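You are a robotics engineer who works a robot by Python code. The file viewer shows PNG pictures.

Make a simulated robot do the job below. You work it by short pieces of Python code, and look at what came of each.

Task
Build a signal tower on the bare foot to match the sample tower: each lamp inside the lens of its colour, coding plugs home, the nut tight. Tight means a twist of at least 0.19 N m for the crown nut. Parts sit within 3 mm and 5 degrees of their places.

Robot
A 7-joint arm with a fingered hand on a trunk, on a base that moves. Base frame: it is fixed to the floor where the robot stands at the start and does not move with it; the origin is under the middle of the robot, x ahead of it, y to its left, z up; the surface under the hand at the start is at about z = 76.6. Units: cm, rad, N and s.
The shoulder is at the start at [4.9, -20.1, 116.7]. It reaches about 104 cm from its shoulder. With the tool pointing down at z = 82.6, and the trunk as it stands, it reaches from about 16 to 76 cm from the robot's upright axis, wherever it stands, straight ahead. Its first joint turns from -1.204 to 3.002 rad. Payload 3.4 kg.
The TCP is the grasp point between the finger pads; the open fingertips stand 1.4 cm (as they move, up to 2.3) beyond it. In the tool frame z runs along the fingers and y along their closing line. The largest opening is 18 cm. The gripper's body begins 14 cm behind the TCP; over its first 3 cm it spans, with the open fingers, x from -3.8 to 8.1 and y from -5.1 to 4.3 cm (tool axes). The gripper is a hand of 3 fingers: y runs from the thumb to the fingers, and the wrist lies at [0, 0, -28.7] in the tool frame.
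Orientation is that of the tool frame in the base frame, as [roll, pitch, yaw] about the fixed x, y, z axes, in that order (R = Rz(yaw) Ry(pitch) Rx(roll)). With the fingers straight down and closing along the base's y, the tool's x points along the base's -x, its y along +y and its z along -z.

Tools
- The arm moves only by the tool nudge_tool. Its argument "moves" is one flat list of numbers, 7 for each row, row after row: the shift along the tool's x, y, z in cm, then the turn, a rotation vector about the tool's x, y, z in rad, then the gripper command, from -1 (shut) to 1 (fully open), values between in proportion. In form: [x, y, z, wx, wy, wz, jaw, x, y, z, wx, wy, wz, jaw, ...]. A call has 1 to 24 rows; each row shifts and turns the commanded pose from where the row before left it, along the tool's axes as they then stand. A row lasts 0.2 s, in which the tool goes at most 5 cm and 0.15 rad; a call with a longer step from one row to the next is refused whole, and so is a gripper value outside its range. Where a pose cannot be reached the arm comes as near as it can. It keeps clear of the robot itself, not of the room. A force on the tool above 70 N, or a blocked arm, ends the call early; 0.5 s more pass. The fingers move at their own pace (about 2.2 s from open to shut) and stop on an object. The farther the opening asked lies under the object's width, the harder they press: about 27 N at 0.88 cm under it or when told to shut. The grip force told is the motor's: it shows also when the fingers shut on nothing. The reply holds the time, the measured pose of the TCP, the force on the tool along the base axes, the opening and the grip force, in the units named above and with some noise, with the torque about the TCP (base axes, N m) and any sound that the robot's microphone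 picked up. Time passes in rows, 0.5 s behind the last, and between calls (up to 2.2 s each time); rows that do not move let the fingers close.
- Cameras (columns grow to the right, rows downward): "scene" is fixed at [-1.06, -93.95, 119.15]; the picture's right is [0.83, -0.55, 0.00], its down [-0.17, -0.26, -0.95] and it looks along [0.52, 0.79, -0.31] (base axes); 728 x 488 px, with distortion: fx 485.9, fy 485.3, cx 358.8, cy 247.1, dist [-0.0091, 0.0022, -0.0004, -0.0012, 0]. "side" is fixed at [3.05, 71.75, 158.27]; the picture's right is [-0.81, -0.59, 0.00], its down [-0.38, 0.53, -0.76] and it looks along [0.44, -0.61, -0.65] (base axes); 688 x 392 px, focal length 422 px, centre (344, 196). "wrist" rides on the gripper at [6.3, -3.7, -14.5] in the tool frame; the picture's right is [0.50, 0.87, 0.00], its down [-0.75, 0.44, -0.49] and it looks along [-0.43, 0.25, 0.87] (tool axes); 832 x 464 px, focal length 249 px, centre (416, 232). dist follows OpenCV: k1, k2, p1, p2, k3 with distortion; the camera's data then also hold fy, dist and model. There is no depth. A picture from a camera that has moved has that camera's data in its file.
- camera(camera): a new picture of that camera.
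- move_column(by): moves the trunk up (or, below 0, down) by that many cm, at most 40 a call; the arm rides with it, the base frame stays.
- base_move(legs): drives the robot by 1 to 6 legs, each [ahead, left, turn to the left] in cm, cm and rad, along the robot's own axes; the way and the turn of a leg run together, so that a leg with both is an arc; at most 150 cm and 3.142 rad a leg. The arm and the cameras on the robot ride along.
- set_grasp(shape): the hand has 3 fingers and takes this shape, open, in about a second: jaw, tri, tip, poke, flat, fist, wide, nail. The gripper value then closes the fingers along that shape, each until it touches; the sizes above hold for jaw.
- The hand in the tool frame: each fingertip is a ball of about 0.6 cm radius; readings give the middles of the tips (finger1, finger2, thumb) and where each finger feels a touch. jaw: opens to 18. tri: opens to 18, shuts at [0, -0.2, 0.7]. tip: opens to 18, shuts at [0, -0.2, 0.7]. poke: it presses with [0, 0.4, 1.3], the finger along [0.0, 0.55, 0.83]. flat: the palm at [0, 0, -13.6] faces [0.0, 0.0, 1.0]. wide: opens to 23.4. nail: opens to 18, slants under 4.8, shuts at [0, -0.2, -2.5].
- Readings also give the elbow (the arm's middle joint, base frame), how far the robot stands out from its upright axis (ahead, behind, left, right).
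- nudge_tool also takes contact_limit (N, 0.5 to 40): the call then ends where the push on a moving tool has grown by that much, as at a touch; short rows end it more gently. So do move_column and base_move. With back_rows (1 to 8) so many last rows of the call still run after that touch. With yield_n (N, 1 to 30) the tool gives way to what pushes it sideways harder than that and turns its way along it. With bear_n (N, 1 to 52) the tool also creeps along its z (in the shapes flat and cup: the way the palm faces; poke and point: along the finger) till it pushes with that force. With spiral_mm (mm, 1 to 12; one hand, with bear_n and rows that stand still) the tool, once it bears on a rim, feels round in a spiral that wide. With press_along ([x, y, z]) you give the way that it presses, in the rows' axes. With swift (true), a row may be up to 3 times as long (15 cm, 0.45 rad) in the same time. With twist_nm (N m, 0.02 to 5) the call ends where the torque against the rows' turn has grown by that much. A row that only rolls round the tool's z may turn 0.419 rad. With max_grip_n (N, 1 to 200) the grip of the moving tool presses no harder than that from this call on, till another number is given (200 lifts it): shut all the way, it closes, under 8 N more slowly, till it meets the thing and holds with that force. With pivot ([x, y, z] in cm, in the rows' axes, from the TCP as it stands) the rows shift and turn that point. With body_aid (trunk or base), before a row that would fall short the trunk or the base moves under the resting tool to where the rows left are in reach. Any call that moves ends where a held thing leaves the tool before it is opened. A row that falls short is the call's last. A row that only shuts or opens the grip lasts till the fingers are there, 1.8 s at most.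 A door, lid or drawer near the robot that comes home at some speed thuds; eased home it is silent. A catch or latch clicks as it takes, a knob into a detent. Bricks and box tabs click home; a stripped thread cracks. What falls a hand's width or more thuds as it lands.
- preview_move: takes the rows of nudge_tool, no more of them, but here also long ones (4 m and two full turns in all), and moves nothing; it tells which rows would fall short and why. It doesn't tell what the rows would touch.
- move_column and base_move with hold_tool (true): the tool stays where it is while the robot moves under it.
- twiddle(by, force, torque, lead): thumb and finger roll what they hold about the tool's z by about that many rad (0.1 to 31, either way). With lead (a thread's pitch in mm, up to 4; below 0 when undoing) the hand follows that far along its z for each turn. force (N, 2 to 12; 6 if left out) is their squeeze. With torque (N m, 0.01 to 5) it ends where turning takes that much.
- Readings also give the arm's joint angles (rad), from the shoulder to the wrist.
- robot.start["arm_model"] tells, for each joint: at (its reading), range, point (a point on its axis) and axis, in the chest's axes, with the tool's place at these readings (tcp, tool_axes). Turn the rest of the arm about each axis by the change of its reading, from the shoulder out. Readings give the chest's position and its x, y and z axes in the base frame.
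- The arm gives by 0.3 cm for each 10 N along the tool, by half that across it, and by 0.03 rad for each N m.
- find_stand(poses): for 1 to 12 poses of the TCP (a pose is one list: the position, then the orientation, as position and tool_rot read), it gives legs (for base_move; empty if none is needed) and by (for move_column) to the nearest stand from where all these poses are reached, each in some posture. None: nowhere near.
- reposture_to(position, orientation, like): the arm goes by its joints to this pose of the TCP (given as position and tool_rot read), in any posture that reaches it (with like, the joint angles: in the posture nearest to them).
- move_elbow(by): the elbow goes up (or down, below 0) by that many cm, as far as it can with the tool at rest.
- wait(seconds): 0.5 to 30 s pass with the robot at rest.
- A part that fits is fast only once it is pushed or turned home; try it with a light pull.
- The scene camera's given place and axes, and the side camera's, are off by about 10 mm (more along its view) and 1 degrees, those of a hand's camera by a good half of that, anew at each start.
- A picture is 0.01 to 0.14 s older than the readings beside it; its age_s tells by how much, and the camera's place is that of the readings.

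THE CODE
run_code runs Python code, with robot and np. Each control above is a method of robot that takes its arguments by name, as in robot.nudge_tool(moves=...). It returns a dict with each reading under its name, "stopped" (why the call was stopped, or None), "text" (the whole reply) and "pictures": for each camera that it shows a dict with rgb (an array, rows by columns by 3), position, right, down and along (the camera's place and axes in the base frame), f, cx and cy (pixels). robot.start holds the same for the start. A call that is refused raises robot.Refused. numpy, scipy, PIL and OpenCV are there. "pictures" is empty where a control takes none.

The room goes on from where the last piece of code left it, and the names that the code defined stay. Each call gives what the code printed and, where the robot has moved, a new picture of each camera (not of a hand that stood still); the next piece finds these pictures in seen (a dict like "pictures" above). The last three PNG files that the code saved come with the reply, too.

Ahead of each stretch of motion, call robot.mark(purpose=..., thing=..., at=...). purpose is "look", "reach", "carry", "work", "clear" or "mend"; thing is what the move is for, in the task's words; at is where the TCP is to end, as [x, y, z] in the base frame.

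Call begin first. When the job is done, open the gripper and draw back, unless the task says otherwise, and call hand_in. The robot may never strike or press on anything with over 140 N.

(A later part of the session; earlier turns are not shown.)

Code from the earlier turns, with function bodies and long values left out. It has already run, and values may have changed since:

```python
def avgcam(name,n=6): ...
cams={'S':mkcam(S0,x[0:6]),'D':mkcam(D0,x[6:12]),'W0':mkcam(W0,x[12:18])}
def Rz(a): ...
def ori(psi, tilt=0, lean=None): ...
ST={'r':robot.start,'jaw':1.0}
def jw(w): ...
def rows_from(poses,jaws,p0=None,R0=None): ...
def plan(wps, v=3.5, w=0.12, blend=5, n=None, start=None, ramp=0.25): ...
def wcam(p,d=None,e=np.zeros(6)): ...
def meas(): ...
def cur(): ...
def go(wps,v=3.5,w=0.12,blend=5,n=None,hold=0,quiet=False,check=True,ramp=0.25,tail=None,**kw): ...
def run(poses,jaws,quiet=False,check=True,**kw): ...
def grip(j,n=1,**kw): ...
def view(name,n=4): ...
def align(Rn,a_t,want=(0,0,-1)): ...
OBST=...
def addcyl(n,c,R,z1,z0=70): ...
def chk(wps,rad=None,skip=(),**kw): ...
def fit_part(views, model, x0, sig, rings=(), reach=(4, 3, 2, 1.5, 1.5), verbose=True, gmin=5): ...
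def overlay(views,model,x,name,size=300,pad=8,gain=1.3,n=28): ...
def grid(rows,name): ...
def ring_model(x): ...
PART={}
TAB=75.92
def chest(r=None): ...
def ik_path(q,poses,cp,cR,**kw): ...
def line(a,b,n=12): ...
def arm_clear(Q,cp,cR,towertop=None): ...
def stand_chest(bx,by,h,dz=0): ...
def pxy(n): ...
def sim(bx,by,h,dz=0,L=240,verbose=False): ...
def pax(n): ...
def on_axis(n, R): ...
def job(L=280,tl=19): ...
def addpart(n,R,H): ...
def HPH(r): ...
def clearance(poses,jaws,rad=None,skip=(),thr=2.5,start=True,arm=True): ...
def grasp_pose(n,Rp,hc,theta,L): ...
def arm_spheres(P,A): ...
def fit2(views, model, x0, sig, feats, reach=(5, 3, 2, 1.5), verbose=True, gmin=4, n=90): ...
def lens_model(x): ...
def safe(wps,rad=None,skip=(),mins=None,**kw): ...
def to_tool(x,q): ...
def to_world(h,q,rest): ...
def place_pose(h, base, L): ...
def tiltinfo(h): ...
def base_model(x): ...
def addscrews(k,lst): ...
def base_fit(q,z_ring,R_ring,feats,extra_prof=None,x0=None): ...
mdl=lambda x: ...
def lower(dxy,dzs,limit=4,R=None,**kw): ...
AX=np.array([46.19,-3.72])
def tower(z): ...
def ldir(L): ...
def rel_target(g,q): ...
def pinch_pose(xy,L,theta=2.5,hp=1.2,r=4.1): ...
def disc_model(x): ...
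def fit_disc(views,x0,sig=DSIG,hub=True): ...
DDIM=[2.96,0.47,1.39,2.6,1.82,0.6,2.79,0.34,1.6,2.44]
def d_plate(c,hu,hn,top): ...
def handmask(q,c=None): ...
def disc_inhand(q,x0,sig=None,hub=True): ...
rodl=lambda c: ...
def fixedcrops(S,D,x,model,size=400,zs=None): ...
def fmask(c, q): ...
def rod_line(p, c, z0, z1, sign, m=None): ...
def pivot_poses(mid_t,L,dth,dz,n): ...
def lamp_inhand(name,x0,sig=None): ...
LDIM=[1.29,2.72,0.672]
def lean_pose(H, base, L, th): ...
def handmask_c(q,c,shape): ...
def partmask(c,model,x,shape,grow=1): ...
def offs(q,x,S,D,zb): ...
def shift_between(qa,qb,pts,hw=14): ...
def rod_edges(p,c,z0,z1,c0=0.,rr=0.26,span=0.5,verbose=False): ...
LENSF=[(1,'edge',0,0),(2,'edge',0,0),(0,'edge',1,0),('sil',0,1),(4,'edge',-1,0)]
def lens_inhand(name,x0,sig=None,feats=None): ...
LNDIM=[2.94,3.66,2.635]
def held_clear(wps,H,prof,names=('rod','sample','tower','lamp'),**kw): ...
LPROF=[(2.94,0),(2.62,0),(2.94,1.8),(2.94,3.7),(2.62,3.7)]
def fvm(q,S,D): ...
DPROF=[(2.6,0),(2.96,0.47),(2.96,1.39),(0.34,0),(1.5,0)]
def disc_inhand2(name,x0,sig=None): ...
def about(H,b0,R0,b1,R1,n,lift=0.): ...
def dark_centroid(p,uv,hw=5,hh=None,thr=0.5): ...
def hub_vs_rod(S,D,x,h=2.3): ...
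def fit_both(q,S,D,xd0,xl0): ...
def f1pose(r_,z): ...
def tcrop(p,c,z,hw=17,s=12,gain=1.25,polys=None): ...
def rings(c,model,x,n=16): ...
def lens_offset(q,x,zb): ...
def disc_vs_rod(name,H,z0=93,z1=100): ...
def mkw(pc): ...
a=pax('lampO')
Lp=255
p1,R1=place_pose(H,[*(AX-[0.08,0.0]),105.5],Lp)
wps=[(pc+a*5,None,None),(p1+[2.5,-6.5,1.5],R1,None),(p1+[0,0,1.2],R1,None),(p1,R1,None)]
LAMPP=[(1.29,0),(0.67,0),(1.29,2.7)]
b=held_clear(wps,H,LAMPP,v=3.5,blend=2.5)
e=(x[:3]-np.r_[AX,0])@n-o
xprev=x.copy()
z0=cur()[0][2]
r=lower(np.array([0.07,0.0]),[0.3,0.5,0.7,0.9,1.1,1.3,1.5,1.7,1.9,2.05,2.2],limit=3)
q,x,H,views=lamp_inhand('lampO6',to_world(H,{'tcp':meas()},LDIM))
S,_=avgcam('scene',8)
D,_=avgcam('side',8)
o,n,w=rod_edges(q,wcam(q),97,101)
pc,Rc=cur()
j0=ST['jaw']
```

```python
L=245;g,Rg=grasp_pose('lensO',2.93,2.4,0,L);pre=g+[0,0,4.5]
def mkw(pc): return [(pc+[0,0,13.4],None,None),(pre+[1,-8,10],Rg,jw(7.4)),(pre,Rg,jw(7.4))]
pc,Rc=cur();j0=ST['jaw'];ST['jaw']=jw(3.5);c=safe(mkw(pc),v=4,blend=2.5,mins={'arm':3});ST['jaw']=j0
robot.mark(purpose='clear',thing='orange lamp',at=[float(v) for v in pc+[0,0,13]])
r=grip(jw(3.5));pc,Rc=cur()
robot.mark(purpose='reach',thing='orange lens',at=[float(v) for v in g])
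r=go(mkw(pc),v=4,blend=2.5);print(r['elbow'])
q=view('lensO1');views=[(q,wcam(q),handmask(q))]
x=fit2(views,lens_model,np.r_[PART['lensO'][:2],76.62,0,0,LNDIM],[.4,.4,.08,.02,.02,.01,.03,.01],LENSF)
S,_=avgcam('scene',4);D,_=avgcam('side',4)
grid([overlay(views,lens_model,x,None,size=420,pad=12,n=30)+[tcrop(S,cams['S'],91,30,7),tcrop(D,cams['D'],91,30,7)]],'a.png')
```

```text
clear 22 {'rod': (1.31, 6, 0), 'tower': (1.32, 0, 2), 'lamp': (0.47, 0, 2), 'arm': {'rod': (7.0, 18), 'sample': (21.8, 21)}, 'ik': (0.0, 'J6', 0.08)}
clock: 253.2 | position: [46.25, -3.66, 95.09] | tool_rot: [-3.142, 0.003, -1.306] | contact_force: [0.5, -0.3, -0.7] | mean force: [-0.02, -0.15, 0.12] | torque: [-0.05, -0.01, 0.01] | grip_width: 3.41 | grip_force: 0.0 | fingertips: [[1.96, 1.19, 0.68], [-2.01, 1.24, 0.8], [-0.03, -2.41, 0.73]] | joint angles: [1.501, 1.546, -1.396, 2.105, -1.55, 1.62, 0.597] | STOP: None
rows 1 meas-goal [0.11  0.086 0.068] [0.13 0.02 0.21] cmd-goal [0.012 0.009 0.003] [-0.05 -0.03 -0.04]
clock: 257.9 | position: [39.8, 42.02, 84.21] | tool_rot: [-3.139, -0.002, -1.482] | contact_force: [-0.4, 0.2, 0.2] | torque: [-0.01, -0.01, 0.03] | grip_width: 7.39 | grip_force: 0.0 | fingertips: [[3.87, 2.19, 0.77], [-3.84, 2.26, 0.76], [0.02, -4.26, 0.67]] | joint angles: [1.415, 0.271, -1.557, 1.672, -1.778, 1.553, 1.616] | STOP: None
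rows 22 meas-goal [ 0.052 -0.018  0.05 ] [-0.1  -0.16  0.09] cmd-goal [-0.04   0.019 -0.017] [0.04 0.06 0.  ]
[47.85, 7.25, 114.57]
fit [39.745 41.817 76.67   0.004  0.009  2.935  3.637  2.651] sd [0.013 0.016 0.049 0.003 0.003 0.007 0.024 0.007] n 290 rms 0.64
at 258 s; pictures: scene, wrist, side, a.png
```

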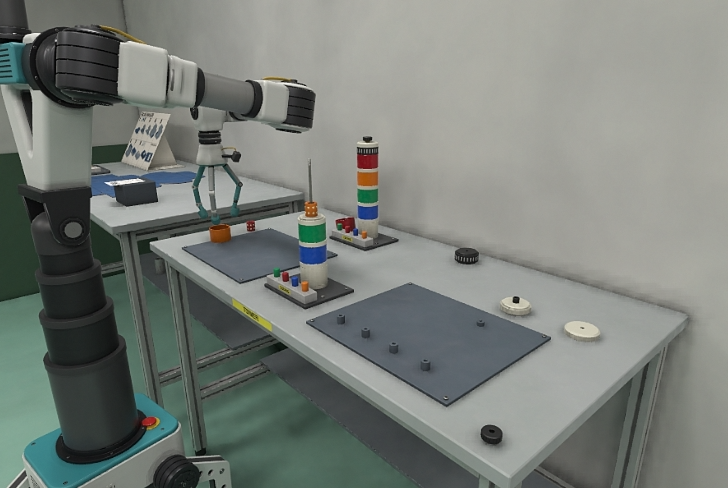

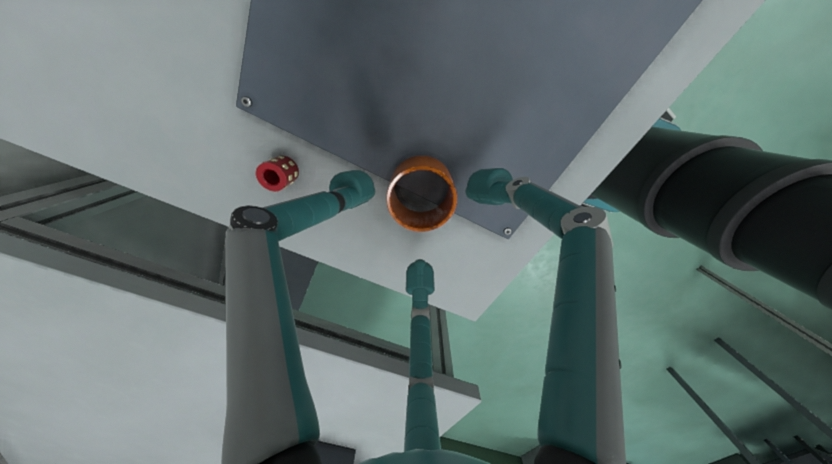

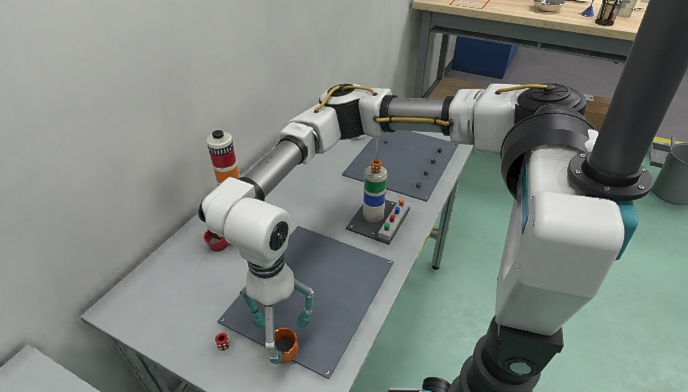

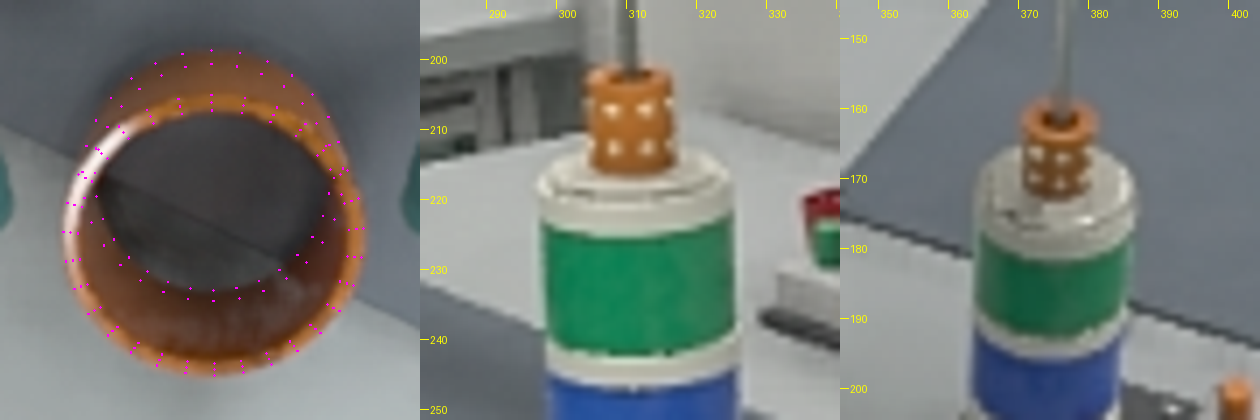

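```python
xr=fit_part(views,ring_model,np.r_[PART['lampR'][:2],TAB+0.05,0,0,LDIM],[.5,.5,.05,.002,.002,.005,.02,.01],rings=[(1,0),(2,0)],reach=(5,4,3,2,1.5));PART['lampR'][:2]=xr[:2]
PART['lensO'][:5]=[x[0],x[1],76.6,0,0];addpart('lensO',2.93,3.7)
g,Rg=grasp_pose('lensO',2.93,2.4,0,L);gt=rel_target(g,q);gt[2]=g[2]
wps=[(gt+[0,0,2.5],Rg,None),(gt,Rg,None)]
safe(wps,v=1.5,blend=1,mins={'arm':3})
r=go(wps,v=1.5,blend=1)
q,x,H,views,ctr=lens_inhand('lensO2',np.r_[x[:5],LNDIM],[.3,.3,.1,.01,.01,.01,.03,.01])
assert np.hypot(*ctr[:2])<0.35
r=grip(-1,n=2,max_grip_n=7)
q,x,H,views,ctr=lens_inhand('lensO3',np.r_[x[:5],LNDIM])
assert r['grip_force']>5 and all(t is not None for t in r['touch'])
OBST.pop('lensO',None)
pc,Rc=cur();Lp=250;tgt=AX-[0.08,0.03]
p1,R1=place_pose(H,[*tgt,105.9],Lp);p2,_=place_pose(H,[*tgt,93.6],Lp)
wps=[(pc+[0,0,7],None,None),(p1+[-1,10,0.9],R1,None),(p1+[0,0,0.8],R1,None),(p2,R1,None)]
safe(wps,rad=3.5,v=3.8,blend=2.0,mins={'arm':3});b=held_clear(wps,H,LPROF,v=3.8,blend=2.0)
assert b['rod'][0]>0.8 and b['lamp'][0]>0.6
robot.mark(purpose='carry',thing='orange lens',at=[float(v) for v in p2-[0,0,1.5]])
r=go(wps,v=3.8,blend=2.0)
q,x,H,views,ctr=lens_inhand('lensO4',to_world(H,{'tcp':meas()},LNDIM))
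xl,xt=lens_offset(q,x,92.0)
```

```text
fit [51.393 48.111 75.938 -0.001 -0.001  1.286  2.7    0.677] sd [0.015 0.026 0.044 0.002 0.002 0.004 0.016 0.007] n 245 rms 0.56
clear 4 {'table': (2.45, 4, 0), 'lensO': (0.81, 3, 2), 'matL': (1.85, 4, 0), 'arm': {'rod': (5.5, 3), 'sample': (21.2, 3)}, 'ik': (0.0, 'J6', 0.47)}
clock: 259.4 | position: [39.66, 41.99, 79.95] | tool_rot: [-3.141, 0.0, -1.482] | contact_force: [0.2, 0.6, -0.2] | torque: [-0.02, -0.01, 0.0] | grip_width: 7.39 | grip_force: 0.0 | fingertips: [[3.87, 2.19, 0.77], [-3.84, 2.26, 0.76], [0.02, -4.26, 0.67]] | joint angles: [1.358, 0.265, -1.595, 1.639, -1.834, 1.497, 1.6] | STOP: None
rows 4 meas-goal [-0.023  0.134  0.25 ] [ 0.   -0.03  0.09] cmd-goal [-0.004 -0.007 -0.002] [-0.03  0.02  0.02]
fit [39.714 41.749 76.74  -0.002  0.006  2.94   3.605  2.648] sd [0.013 0.016 0.045 0.002 0.002 0.007 0.021 0.007] n 298 rms 0.72
centre [ 0.229 -0.028  0.7  ] h 2.510559937949696 tilt 0.4 toward tool angle -10, base [ 0.24 -0.03  3.21]
clock: 260.7 | position: [39.67, 41.98, 79.95] | tool_rot: [-3.141, 0.0, -1.483] | contact_force: [-0.1, 0.4, 0.0] | mean force: [0.16, -0.07, 0.24] | torque: [0.01, 0.01, 0.04] | grip_width: 5.5 | grip_force: 7.5 | fingertips: [[3.05, 1.91, 0.64], [-2.65, 1.64, 0.75], [-0.03, -3.25, 0.71]] | touch: [[2.68, 1.58, 0.71], [-2.31, 1.36, 0.73], [0.1, -2.88, 0.69]] | joint angles: [1.358, 0.265, -1.595, 1.641, -1.834, 1.497, 1.6] | STOP: None
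rows 2 meas-goal [-0.01   0.13   0.252] [ 0.04 -0.05  0.01] cmd-goal [ 0.004 -0.002  0.009] [ 0.05 -0.02 -0.04]
fit [39.648 41.768 76.82  -0.014 -0.001  2.943  3.564  2.649] sd [0.016 0.021 0.061 0.003 0.003 0.009 0.028 0.009] n 245 rms 0.64
centre [0.21  0.075 0.7  ] h 2.430576541271255 tilt 0.8 toward tool angle -91, base [0.21 0.04 3.13]
clear 26 {'rod': (2.44, 26, 0), 'table': (2.46, 0, 0), 'matL': (1.86, 0, 0), 'lamp': (1.66, 26, 0), 'arm': {'rod': (5.7, 0), 'sample': (21.2, 0)}, 'ik': (0.0, 'J6', 0.03)}
held {'rod': (1.81, 20), 'sample': (27.02, 14), 'tower': (1.2, 26), 'lamp': (1.26, 24)}
clock: 267.0 | position: [46.16, -3.4, 96.8] | tool_rot: [3.127, 0.0, -1.4] | contact_force: [-0.4, -0.5, -1.2] | torque: [-0.01, 0.03, -0.02] | grip_width: 5.44 | grip_force: 7.1 | fingertips: [[2.96, 1.81, 0.69], [-2.77, 1.56, 0.76], [-0.03, -3.25, 0.71]] | touch: [[2.57, 1.59, 0.72], [-2.5, 1.29, 0.77], [-0.07, -2.85, 0.74]] | joint angles: [1.436, 1.525, -1.283, 2.087, -1.524, 1.677, 0.695] | STOP: None
rows 26 meas-goal [0.004 0.129 0.071] [-0.    0.09 -0.21] cmd-goal [ 0.021 -0.001  0.084] [-0.08  0.06  0.05]
fit [46.166 -3.574 93.679  0.01   0.015  2.935  3.59   2.672] sd [0.019 0.02  0.062 0.003 0.003 0.009 0.029 0.009] n 237 rms 0.71
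centre [ 0.141 -0.016  0.7  ] h 2.420926009034805 tilt 0.8 toward tool angle -11, base [ 0.17 -0.02  3.12]
fit [46.281 -3.48  93.421  0.01   0.014  2.895  3.611  2.672] sd [0.033 0.049 0.028 0.003 0.003 0.02  0.038 0.01 ] n 146 rms 0.5
fit [46.231 -3.653 87.3    0.    -0.     2.904  4.5    2.62 ] sd [0.031 0.058 0.001 0.001 0.001 0.02  0.001 0.001] n 50 rms 0.59
lens-below [0.05  0.174] | wrist: along [0.72 0.69 0.  ] 0.147 fixed says 0.157
at 267 s; pictures: scene, wrist, side, a.png
```

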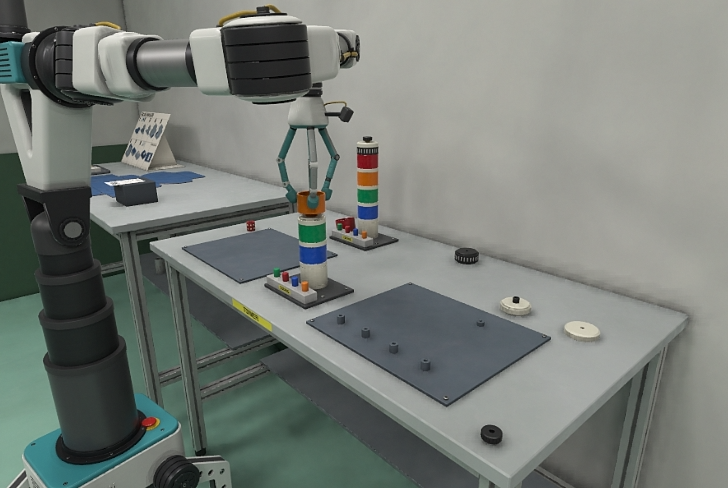

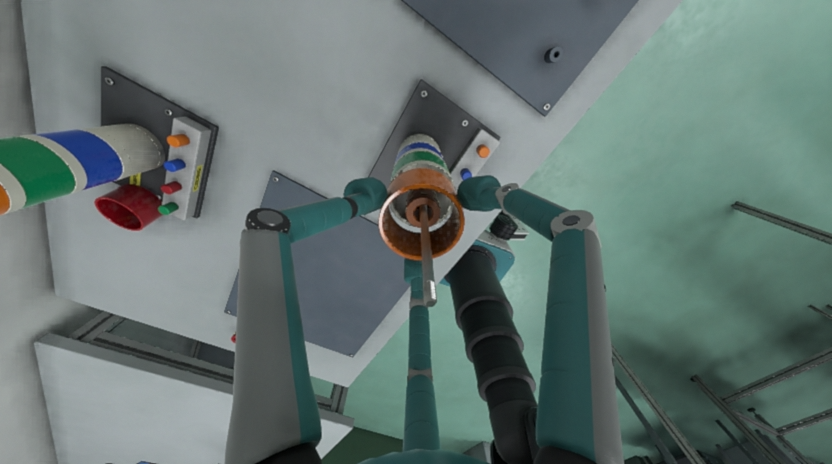

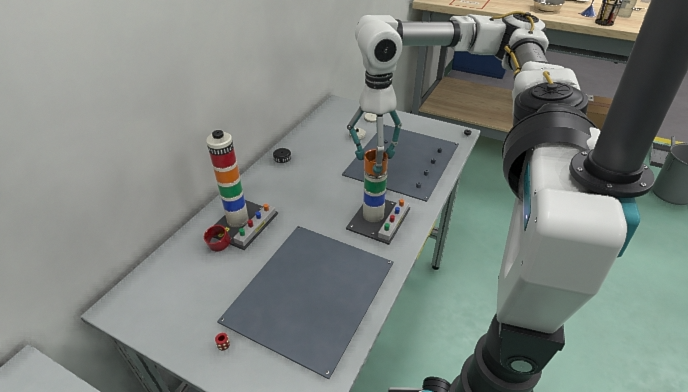

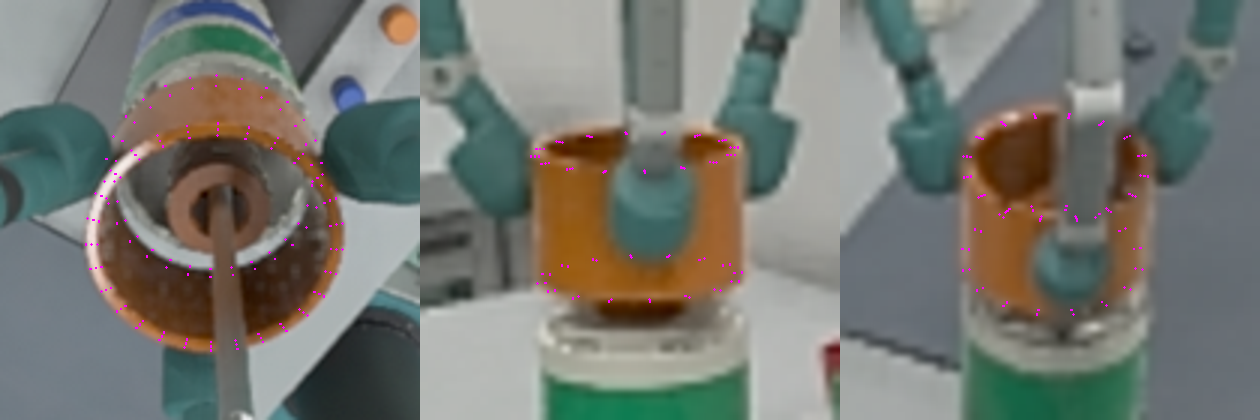

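```python
pc,Rc=cur();b0=pc+Rc@H[0];R1=align(Rc,H[1],(0,0,1));b1=b0+[-0.04,-0.15,0]
P=[(b1-[0,0,z]-R1@H[0],R1) for z in (0.4,0.7,0.95,1.15,1.35,1.55,1.75,1.9)]
r=run(P,[-1]*len(P),contact_limit=3.5)
print('went down',pc[2]-cur()[0][2])
q,x,H,views,ctr=lens_inhand('lensO5',to_world(H,{'tcp':meas()},LNDIM))
xl,xt=lens_offset(q,x,92.0)
```

```text
clock: 269.2 | position: [46.06, -3.75, 95.29] | tool_rot: [3.138, 0.014, -1.399] | contact_force: [-0.5, 0.8, 0.9] | torque: [0.01, 0.0, -0.05] | grip_width: 5.2 | grip_force: 7.2 | fingertips: [[2.83, 1.68, 0.71], [-2.71, 1.56, 0.69], [-0.03, -3.1, 0.71]] | touch: [[2.68, 1.62, 0.66], [-2.37, 1.37, 0.69], [-0.04, -2.93, 0.62]] | joint angles: [1.407, 1.552, -1.297, 2.098, -1.538, 1.62, 0.677] | stopped in row 8: the force on the tool changed by as much as was asked; the commanded pose now lies on the row's line, as far along as the tool got | STOP: stopped in row 8: the force on the tool changed by as much as was asked; the commanded pose now lies on the row's line, as far along as the tool got
rows 8 meas-goal [-0.049 -0.02   0.375] [ 0.05  0.07 -0.21] cmd-goal [-0.02   0.011  0.428] [-0.06 -0.06 -0.  ]
went down 1.4700290160975982
fit [46.13  -3.89  92.148 -0.018 -0.005  2.932  3.683  2.665] sd [0.019 0.021 0.064 0.003 0.003 0.009 0.033 0.009] n 213 rms 0.84
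centre [ 0.165 -0.001  0.7  ] h 2.44014599476733 tilt 1.5 toward tool angle -62, base [ 0.19 -0.06  3.14]
fit [46.184 -3.887 92.111 -0.018 -0.005  2.9    3.633  2.665] sd [0.033 0.046 0.027 0.003 0.003 0.02  0.037 0.01 ] n 144 rms 0.4
fit [46.206 -3.772 87.3   -0.    -0.     2.892  4.5    2.62 ] sd [0.03  0.056 0.001 0.001 0.001 0.02  0.001 0.001] n 50 rms 0.55
lens-below [-0.022 -0.115] | wrist: along [0.77 0.64 0.  ] -0.582 fixed says -0.091
at 269 s; pictures: scene, wrist, side, a.png
```

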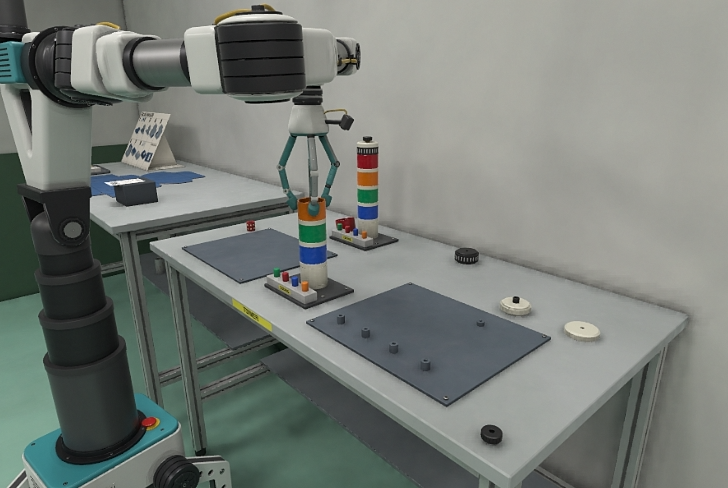

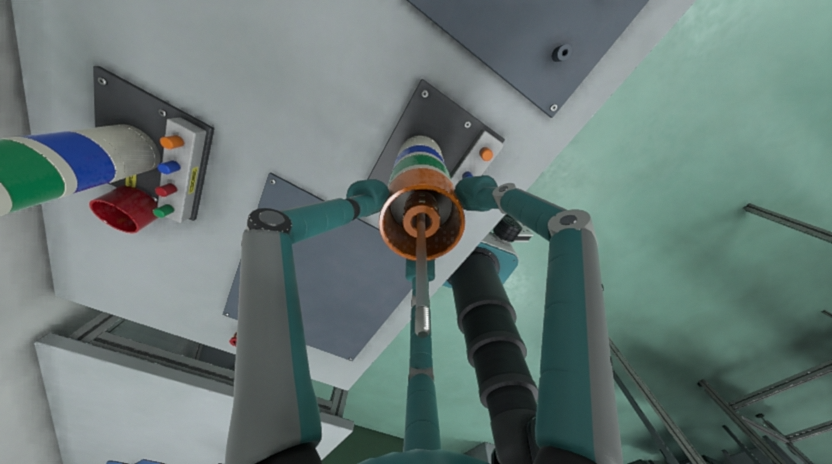

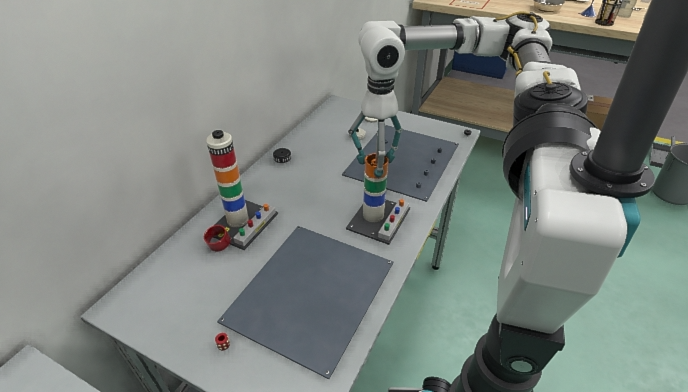

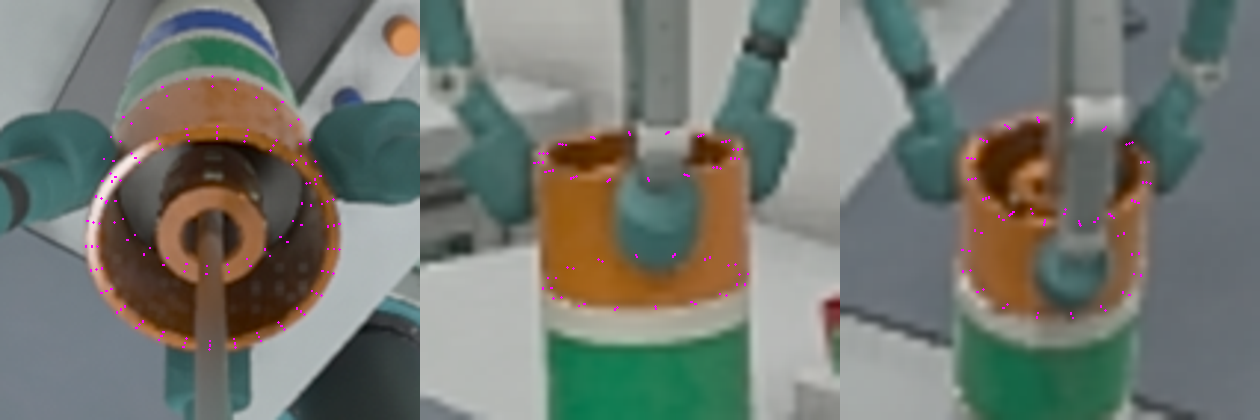

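```python
tower(95.8);OBST.pop('lamp',None)
pc,Rc=cur();j0=ST['jaw'];ST['jaw']=jw(7.0)
for th in (3,4,5):
    L=207;Rg=ori(L-150,th,147);g=np.r_[PART['d4'][:2],TAB+1.05]-Rg@[0,0,0.7];pre=g+[0,0,4.0]
    wps=[(pc+[0,0,3.2],None,None),(pc+ldir(255)*7.5+[0,0,3.5],None,None),(pre+[-5,3,5],Rg,jw(7.3)),(pre,Rg,jw(7.3)),(g,Rg,None)]
    chk(wps,v=3.8,blend=2)
    P=[(w[0],Rc if w[1] is None else w[1]) for w in wps];print(robot.preview_move(moves=rows_from(P,[0]*5,pc,Rc))['text'][:300])
ST['jaw']=j0
```

```text
clear 20 {'table': (0.31, 20, 0), 'tower': (0.54, 2, 2), 'd4': (0.75, 20, 2), 'matR': (1.06, 20, 10), 'arm': {'rod': (10.8, 17), 'sample': (35.6, 0)}, 'ik': (1.35, 'J4', 0.04)}
would fall short: row 5 (row 5: joint 4 at its end (1 is at the shoulder); short by 2.0 cm and 0.0 rad; another posture of the arm reaches the last pose; with body_aid the robot looks for a place from which the rows are in reach)
fingertips at the last pose, as now bent (base frame): [[70.5, -38.0, 
clear 20 {'table': (0.27, 20, 0), 'tower': (0.54, 2, 2), 'd4': (0.74, 19, 2), 'matR': (1.03, 20, 10), 'arm': {'rod': (10.7, 19), 'sample': (35.6, 0)}, 'ik': (0.0, 'J4', 0.05)}
every row is in reach
fingertips at the last pose, as now bent (base frame): [[70.5, -37.9, 76.8], [73.6, -33.5, 76.8], [76.1, -38.2, 77.1]]
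clear 20 {'table': (0.23, 20, 0), 'tower': (0.54, 2, 2), 'd4': (0.74, 20, 2), 'matR': (1.0, 20, 10), 'arm': {'rod': (13.2, 19), 'sample': (35.6, 0)}, 'ik': (0.0, 'J4', 0.21)}
every row is in reach
fingertips at the last pose, as now bent (base frame): [[70.5, -38.0, 76.8], [73.6, -33.5, 76.8], [76.1, -38.2, 77.2]]
at 269 s; pictures: scene, wrist, side
```

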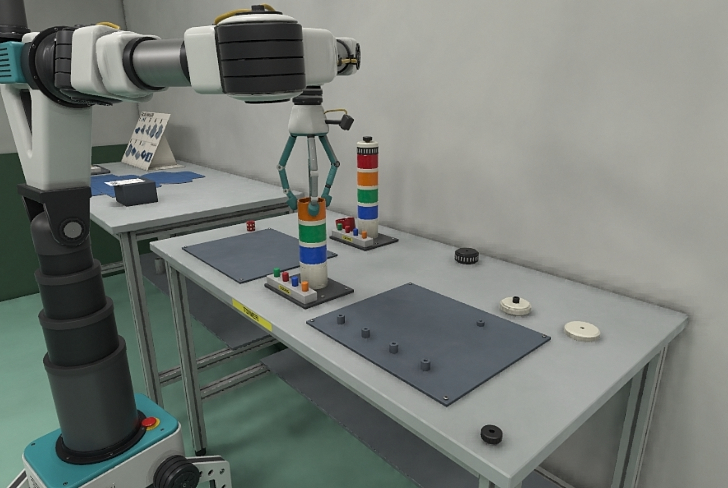

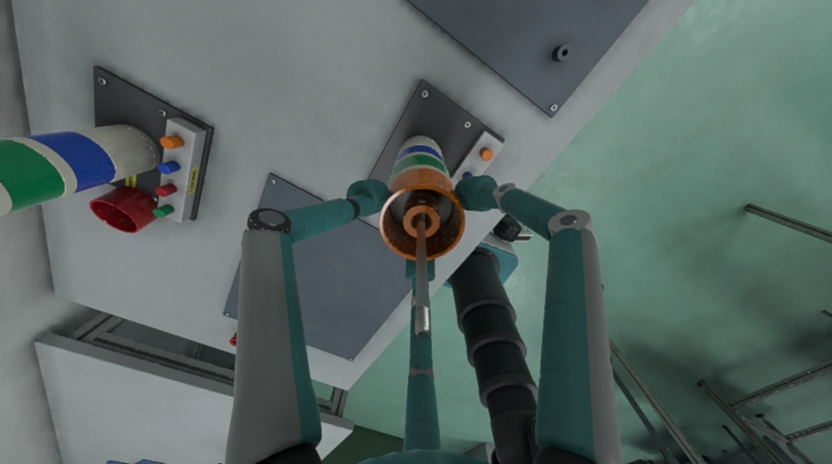

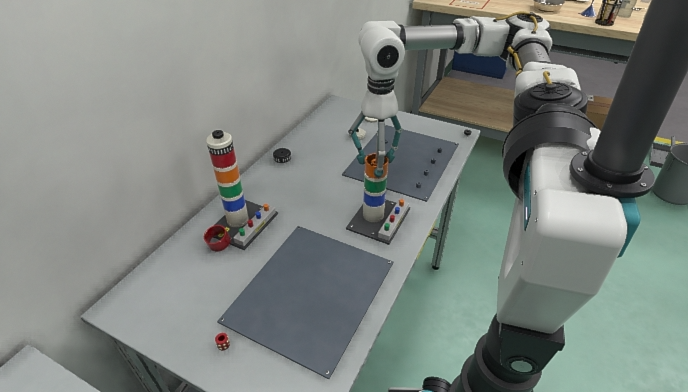

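```python
L=207;Rg=ori(L-150,5,147);g=np.r_[PART['d4'][:2],TAB+1.1]-Rg@[0,0,0.7];pre=g+[0,0,3.8]
def mkw(pc): return [(pc+[0,0,3.3],None,None),(pc+ldir(255)*7.5+[0,0,3.6],None,None),(pre+[-5,3,5],Rg,jw(7.3)),(pre,Rg,jw(7.3))]
pc,Rc=cur();j0=ST['jaw'];ST['jaw']=jw(7.0);c=safe(mkw(pc),v=3.6,blend=2,mins={'arm':3})
poses,jaws,_=plan(mkw(pc),v=3.6,blend=2);c2=clearance(poses[2:],jaws[2:],start=False);print(c2);ST['jaw']=j0
assert c2.get('rod',(9,))[0]>0.8 and c2.get('tower',(9,))[0]>0.5
robot.mark(purpose='clear',thing='orange lens',at=[float(v) for v in pc+ldir(255)*7.5+[0,0,3.6]])
r=grip(jw(7.0));pc,Rc=cur()
robot.mark(purpose='reach',thing='fourth deck disc',at=[float(v) for v in g])
r=go(mkw(pc),v=3.6,blend=2)
q=view('d4a');views=[(q,wcam(q),handmask(q))]
x=fit_disc(views,np.r_[PART['d4'][:2],TAB,0,0,DDIM])
S,_=avgcam('scene',4);D,_=avgcam('side',4);fv=[(S,cams['S'],None),(D,cams['D'],None)]
xl=fit2(fv,lens_model,np.r_[AX,92.1,0,0,LNDIM],[.3,.3,.2,.03,.03,.03,.05,.01],[(1,'edge',-1,0),(0,'edge',1,0),('sil',0,1)],reach=(2,1.5,1.2))
grid([overlay(views,disc_model,x,None,size=420,pad=15)+[tcrop(S,cams['S'],91,30,7),tcrop(D,cams['D'],91,30,7)]],'a.png')
```

```text
clear 20 {'tower': (0.55, 2, 2), 'arm': {'rod': (16.1, 0), 'sample': (35.6, 0)}, 'ik': (0.0, 'J6', 0.31)}
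{'tower': (1.44, 0, 2)}
clock: 270.4 | position: [46.07, -3.77, 95.27] | tool_rot: [3.138, 0.014, -1.399] | contact_force: [0.1, 0.6, 0.3] | mean force: [0.12, -0.08, 0.28] | torque: [-0.02, 0.01, 0.03] | grip_width: 6.97 | grip_force: 0.0 | fingertips: [[3.52, 2.11, 0.72], [-3.49, 2.04, 0.61], [0.05, -3.98, 0.64]] | joint angles: [1.407, 1.553, -1.299, 2.098, -1.538, 1.62, 0.677] | STOP: None
rows 1 meas-goal [-0.018 -0.051 -0.073] [ 0.11  0.13 -0.21] cmd-goal [ 0.004  0.021 -0.037] [ 0.04 -0.09 -0.08]
clock: 275.7 | position: [73.38, -36.43, 81.37] | tool_rot: [-3.06, -0.002, -2.142] | contact_force: [-0.2, -1.4, -0.3] | torque: [0.02, 0.01, -0.03] | grip_width: 7.23 | grip_force: 0.1 | fingertips: [[3.65, 2.05, 0.71], [-3.67, 2.09, 0.75], [-0.04, -4.19, 0.67]] | joint angles: [1.269, 1.107, -1.312, 0.386, -1.595, 1.319, 0.136] | STOP: None
rows 20 meas-goal [-0.058  0.084 -0.147] [0.08 0.34 0.27] cmd-goal [ 0.005  0.017 -0.042] [0.   0.05 0.06]
fit [ 73.485 -36.64   76.041  -0.001  -0.001   2.955   0.47    1.392   2.6     1.817   0.599   2.793   0.35    1.6     2.463] sd [0.007 0.018 0.047 0.003 0.003 0.007 0.01  0.01  0.01  0.01  0.007 0.01  0.008 0.01  0.008] n 317 rms 0.6
fit [46.235 -3.737 92.068 -0.009 -0.011  2.885  3.598  2.635] sd [0.034 0.042 0.028 0.013 0.012 0.017 0.038 0.01 ] n 215 rms 0.41
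at 276 s; pictures: scene, wrist, side, a.png
```

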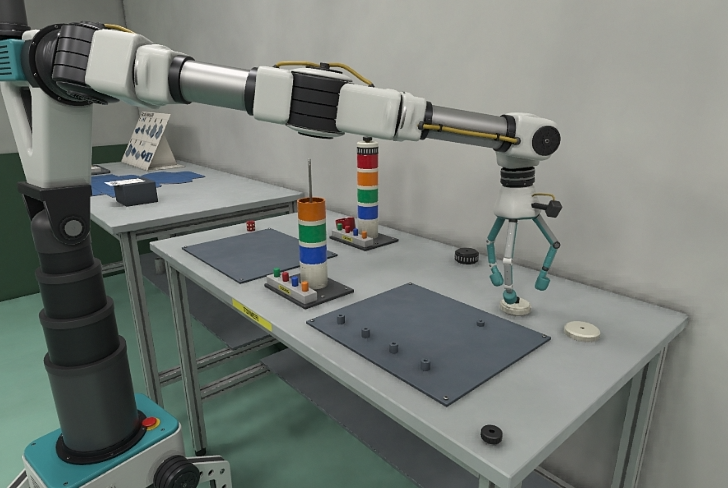

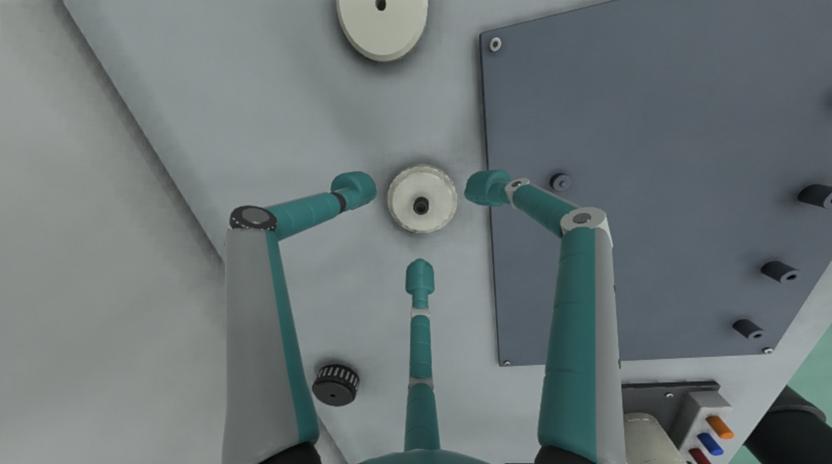

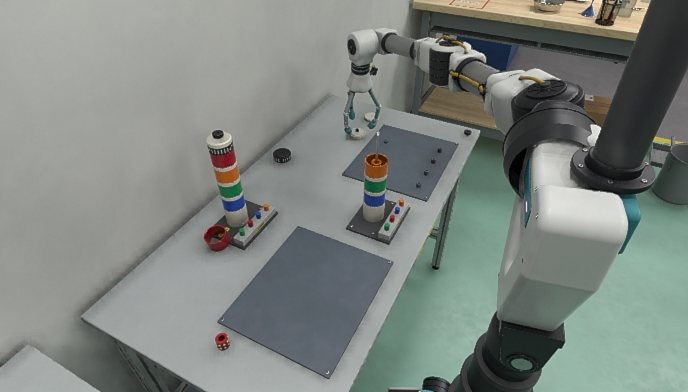

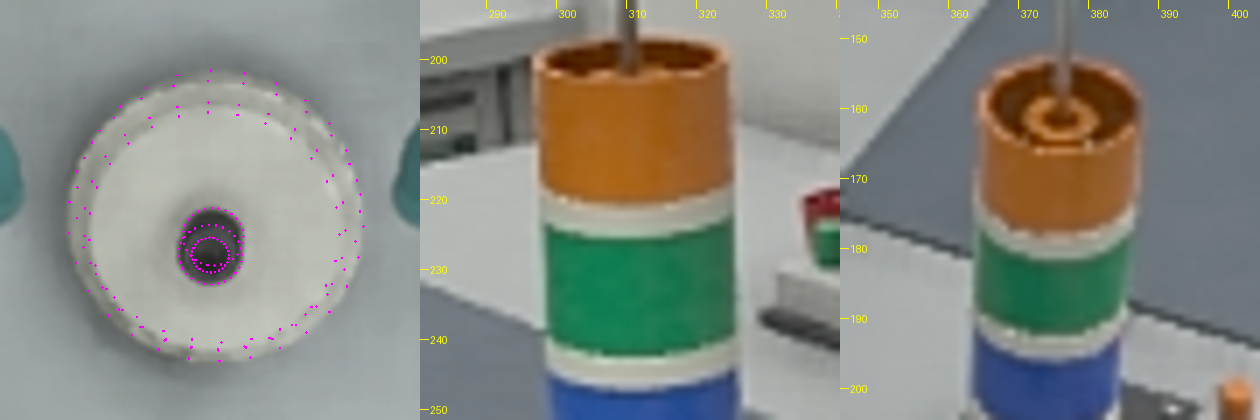

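```python
PART['d4'][:2]=x[:2];addcyl('d4',x[:2],2.96,77.3)
g=np.r_[x[:2],x[2]+1.08]-Rg@[0,0,0.7];gt=rel_target(g,q);print(g,gt)
wps=[(gt+[0,0,2.0],Rg,None),(gt,Rg,None)]
safe(wps,v=1.0,blend=1)
r=go(wps,v=1.0,blend=1,contact_limit=3)
q=view('d4b');x,H,views=disc_inhand(q,x,[.5,.5,.15,.003,.003]+[.01]*10,hub=False)
print([round(float((t-H[0])@H[1]),2) for t in q['tips']])
overlay(views,disc_model,x,'a.png',size=400,pad=25)
```

```text
[ 73.434 -36.607  77.818] [ 73.497 -36.674  77.923]
clear 5 {'table': (0.49, 5, 0), 'd4': (0.67, 5, 1), 'matR': (1.18, 5, 10), 'arm': {'rod': (13.4, 4), 'sample': (45.3, 4)}, 'ik': (0.0, 'J4', 0.2)}
clock: 278.6 | position: [73.44, -36.77, 77.91] | tool_rot: [-3.06, -0.002, -2.142] | contact_force: [-0.5, -0.4, -0.1] | torque: [-0.03, 0.03, 0.0] | grip_width: 7.23 | grip_force: 0.1 | fingertips: [[3.65, 2.05, 0.71], [-3.67, 2.09, 0.75], [-0.04, -4.19, 0.67]] | joint angles: [1.223, 1.044, -1.316, 0.265, -1.545, 1.269, 0.068] | STOP: None
rows 5 meas-goal [-0.057 -0.096 -0.013] [0.08 0.34 0.27] cmd-goal [-0.006  0.006  0.009] [ 0.08  0.11 -0.01]
fit [ 73.553 -36.688  76.056  -0.002  -0.003   2.953   0.47    1.395   2.6     1.815   0.599   2.792   0.358   1.6     2.467] sd [0.007 0.022 0.048 0.003 0.003 0.008 0.01  0.009 0.01  0.01  0.006 0.009 0.007 0.01  0.008] n 324 rms 0.58
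centre along f1 -0.11 across 0.07 height 1.16 tilt 4.7 toward tool angle 94, base [-0.13  0.1   1.85]
[1.0, 0.92, 1.53]
at 279 s; pictures: scene, wrist, side, a.png
```

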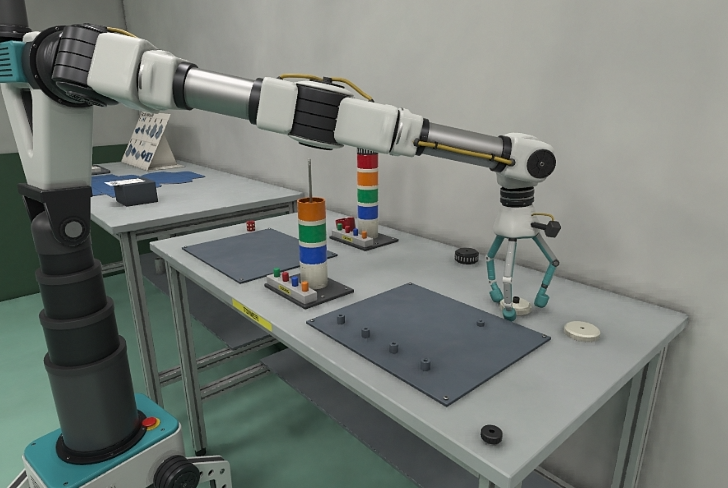

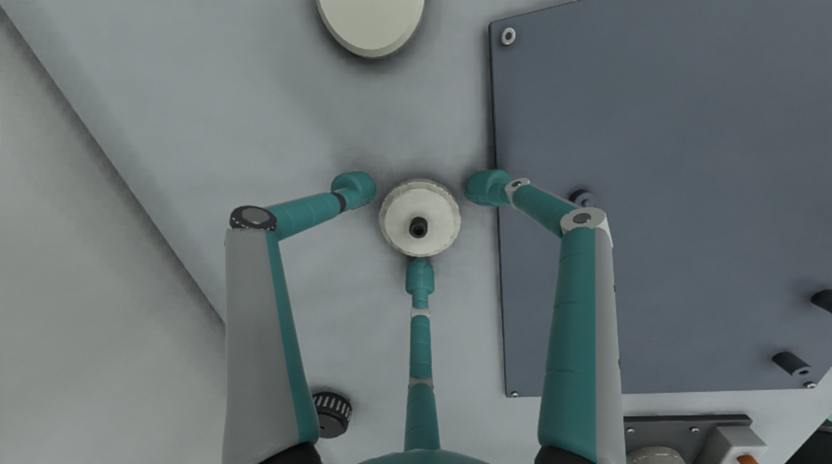

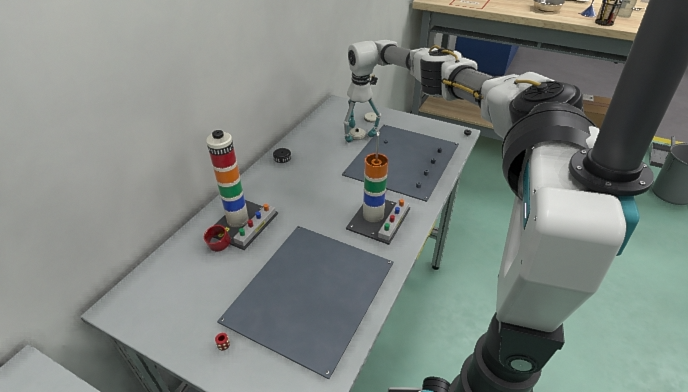

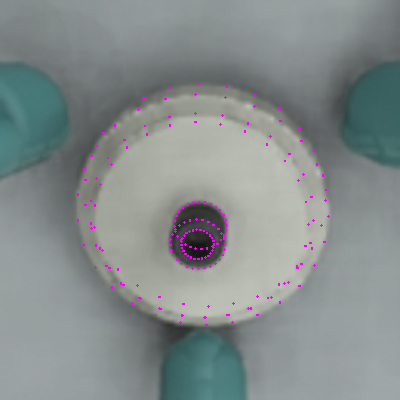

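```python
pc,Rc=cur();d=Rc@(H[0]+H[1]*1.1-[0,0,0.7]);d[2]=-0.15;print(d)
r=run([(pc+d,Rc)]*4,[-1]*4,check=False,max_grip_n=7)
q=view('d4c');x,H,views=disc_inhand(q,x,hub=False)
print([round(float((t-H[0])@H[1]),2) for t in q['tips']])
overlay(views,disc_model,x,'a.png',size=400,pad=25)
OBST.pop('d4',None);OBST.pop('d4hub',None)
pc,Rc=cur();Lp=225
p1,R1=place_pose(H,[*(AX-[0.08,0.02]),105.35],Lp)
wps=[(pc+[-1,0.6,7],None,None),(p1+[6,-6,1.6],R1,None),(p1+[0,0,1.1],R1,None),(p1,R1,None)]
safe(wps,rad=3.4,v=3.5,blend=2.5);b=held_clear(wps,H,DPROF,v=3.5,blend=2.5)
```

```text
[ 0.064  0.11  -0.15 ]
clock: 279.9 | position: [73.53, -36.59, 77.76] | tool_rot: [-3.06, -0.002, -2.142] | contact_force: [0.3, 0.3, -0.7] | mean force: [-0.04, -0.16, 0.04] | torque: [0.0, -0.06, -0.01] | grip_width: 5.64 | grip_force: 6.8 | fingertips: [[2.94, 1.67, 0.74], [-2.92, 1.74, 0.71], [0.04, -3.47, 0.74]] | touch: [[2.53, 1.54, 0.75], [-2.6, 1.46, 0.72], [-0.01, -2.98, 0.64]] | joint angles: [1.223, 1.038, -1.316, 0.258, -1.545, 1.269, 0.065] | STOP: None
rows 4 meas-goal [-0.025 -0.033 -0.022] [-0.    0.22  0.28] cmd-goal [-0.006  0.008 -0.011] [-0.01 -0.07  0.04]
fit [ 73.561 -36.698  76.183  -0.007  -0.013   2.917   0.47    1.397   2.6     1.808   0.595   2.798   0.358   1.6     2.51 ] sd [0.009 0.026 0.047 0.004 0.006 0.008 0.01  0.01  0.01  0.01  0.006 0.01  0.007 0.01  0.008] n 301 rms 0.63
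centre along f1 0.06 across -0.07 height 0.88 tilt 4.8 toward tool angle 102, base [0.07 0.04 1.58]
[0.75, 0.68, 1.13]
clear 22 {'table': (0.38, 0, 0), 'matR': (1.88, 0, 10), 'arm': {'rod': (14.2, 0), 'sample': (40.9, 11)}, 'ik': (0.0, 'J6', 0.06)}
held {'rod': (0.92, 22), 'sample': (31.96, 18), 'tower': (9.55, 22)}
at 280 s; pictures: scene, wrist, side, a.png
```

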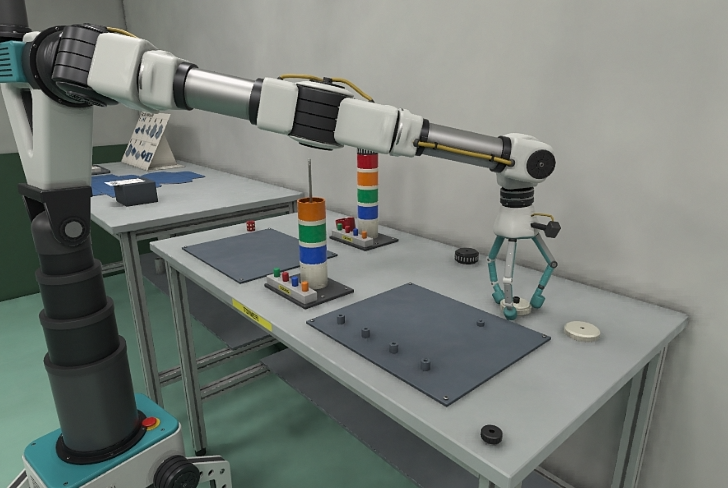

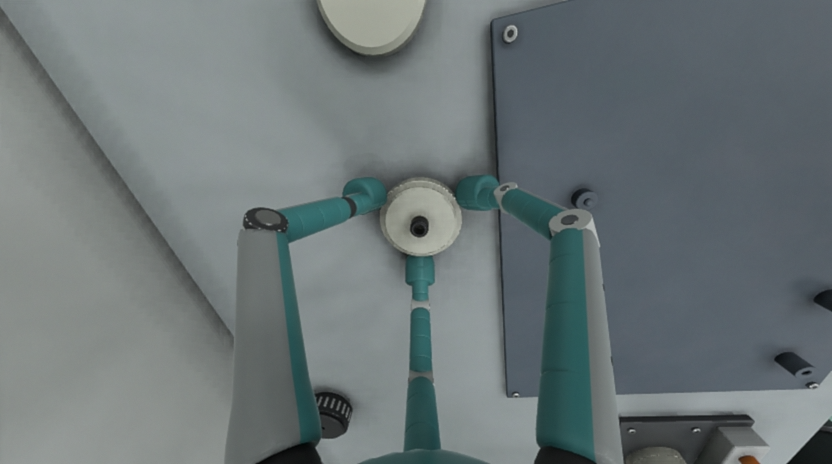

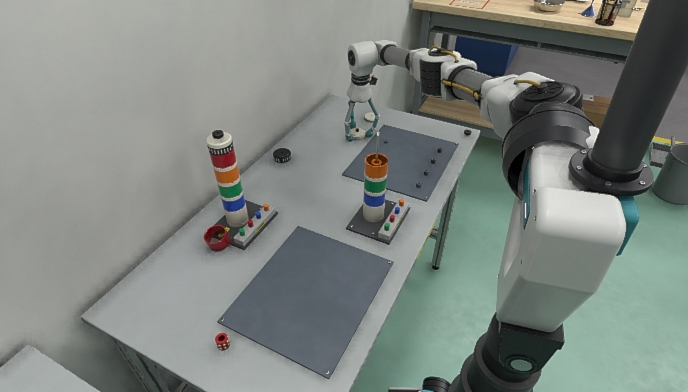

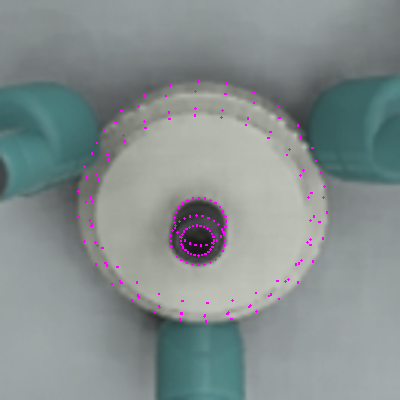

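```python
Lp=205;H=(H[0]+[0,0,0.1],H[1])
p1,R1=place_pose(H,[*(AX-[0.08,0.02]),105.35],Lp)
wps=[(pc+[-1,0.6,7],None,None),(p1+[6,-6,1.6],R1,None),(p1+[0,0,1.1],R1,None),(p1,R1,None)]
safe(wps,rad=3.4,v=3.5,blend=2.5);b=held_clear(wps,H,DPROF,v=3.5,blend=2.5);assert b['rod'][0]>0.6
robot.mark(purpose='carry',thing='fourth deck disc',at=[float(p1[0]),float(p1[1]),97.1])
r=go(wps,v=3.5,blend=2.5)
q,x,H,d,b=disc_vs_rod('d4d',H,96.5,100.5)
```

```text
clear 22 {'table': (0.38, 0, 0), 'matR': (1.88, 0, 10), 'arm': {'rod': (14.2, 0), 'sample': (40.5, 11)}, 'ik': (0.0, 'J6', 0.03)}
held {'rod': (0.92, 22), 'sample': (31.96, 18), 'tower': (9.55, 22)}
clock: 285.5 | position: [46.0, -3.47, 106.96] | tool_rot: [-3.065, -0.014, -2.178] | contact_force: [0.1, 0.5, 1.3] | torque: [0.03, 0.04, -0.03] | grip_width: 5.66 | grip_force: 7.3 | fingertips: [[2.94, 1.67, 0.74], [-2.93, 1.77, 0.61], [0.04, -3.47, 0.74]] | touch: [[2.48, 1.5, 0.74], [-2.59, 1.45, 0.71], [0.04, -2.95, 0.62]] | joint angles: [1.504, 1.45, -1.058, 2.089, -1.464, 1.943, 1.548] | STOP: None
rows 22 meas-goal [-0.089  0.135 -0.066] [0.34 0.19 0.24] cmd-goal [ 0.067  0.025 -0.055] [-0.01  0.02 -0.16]
fit [ 45.993  -3.872 105.768   0.004   0.043   2.966   0.47    1.377   2.6     1.821   0.59    2.803   0.341   1.6     2.441] sd [0.012 0.031 0.053 0.005 0.008 0.008 0.01  0.01  0.01  0.01  0.007 0.01  0.008 0.01  0.008] n 290 rms 0.78
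centre along f1 0.18 across -0.29 height 0.51 tilt 3.5 toward tool angle 67, base [ 0.32 -0.13  1.21]
hub px [306.521 143.821] [377.305 119.791] res [ 0.08 -0.22  0.06  0.3 ] base [ 46.095  -3.311 105.144] rod offs 0.006 0.169
y [-0.279 -0.15   0.224] n [ 0.98 -0.22  0.  ] w 0.52 bore-rod [0.066 0.33 ] res [ 0.185 -0.07  -0.231]
at 286 s; pictures: scene, wrist, side, a.png
```

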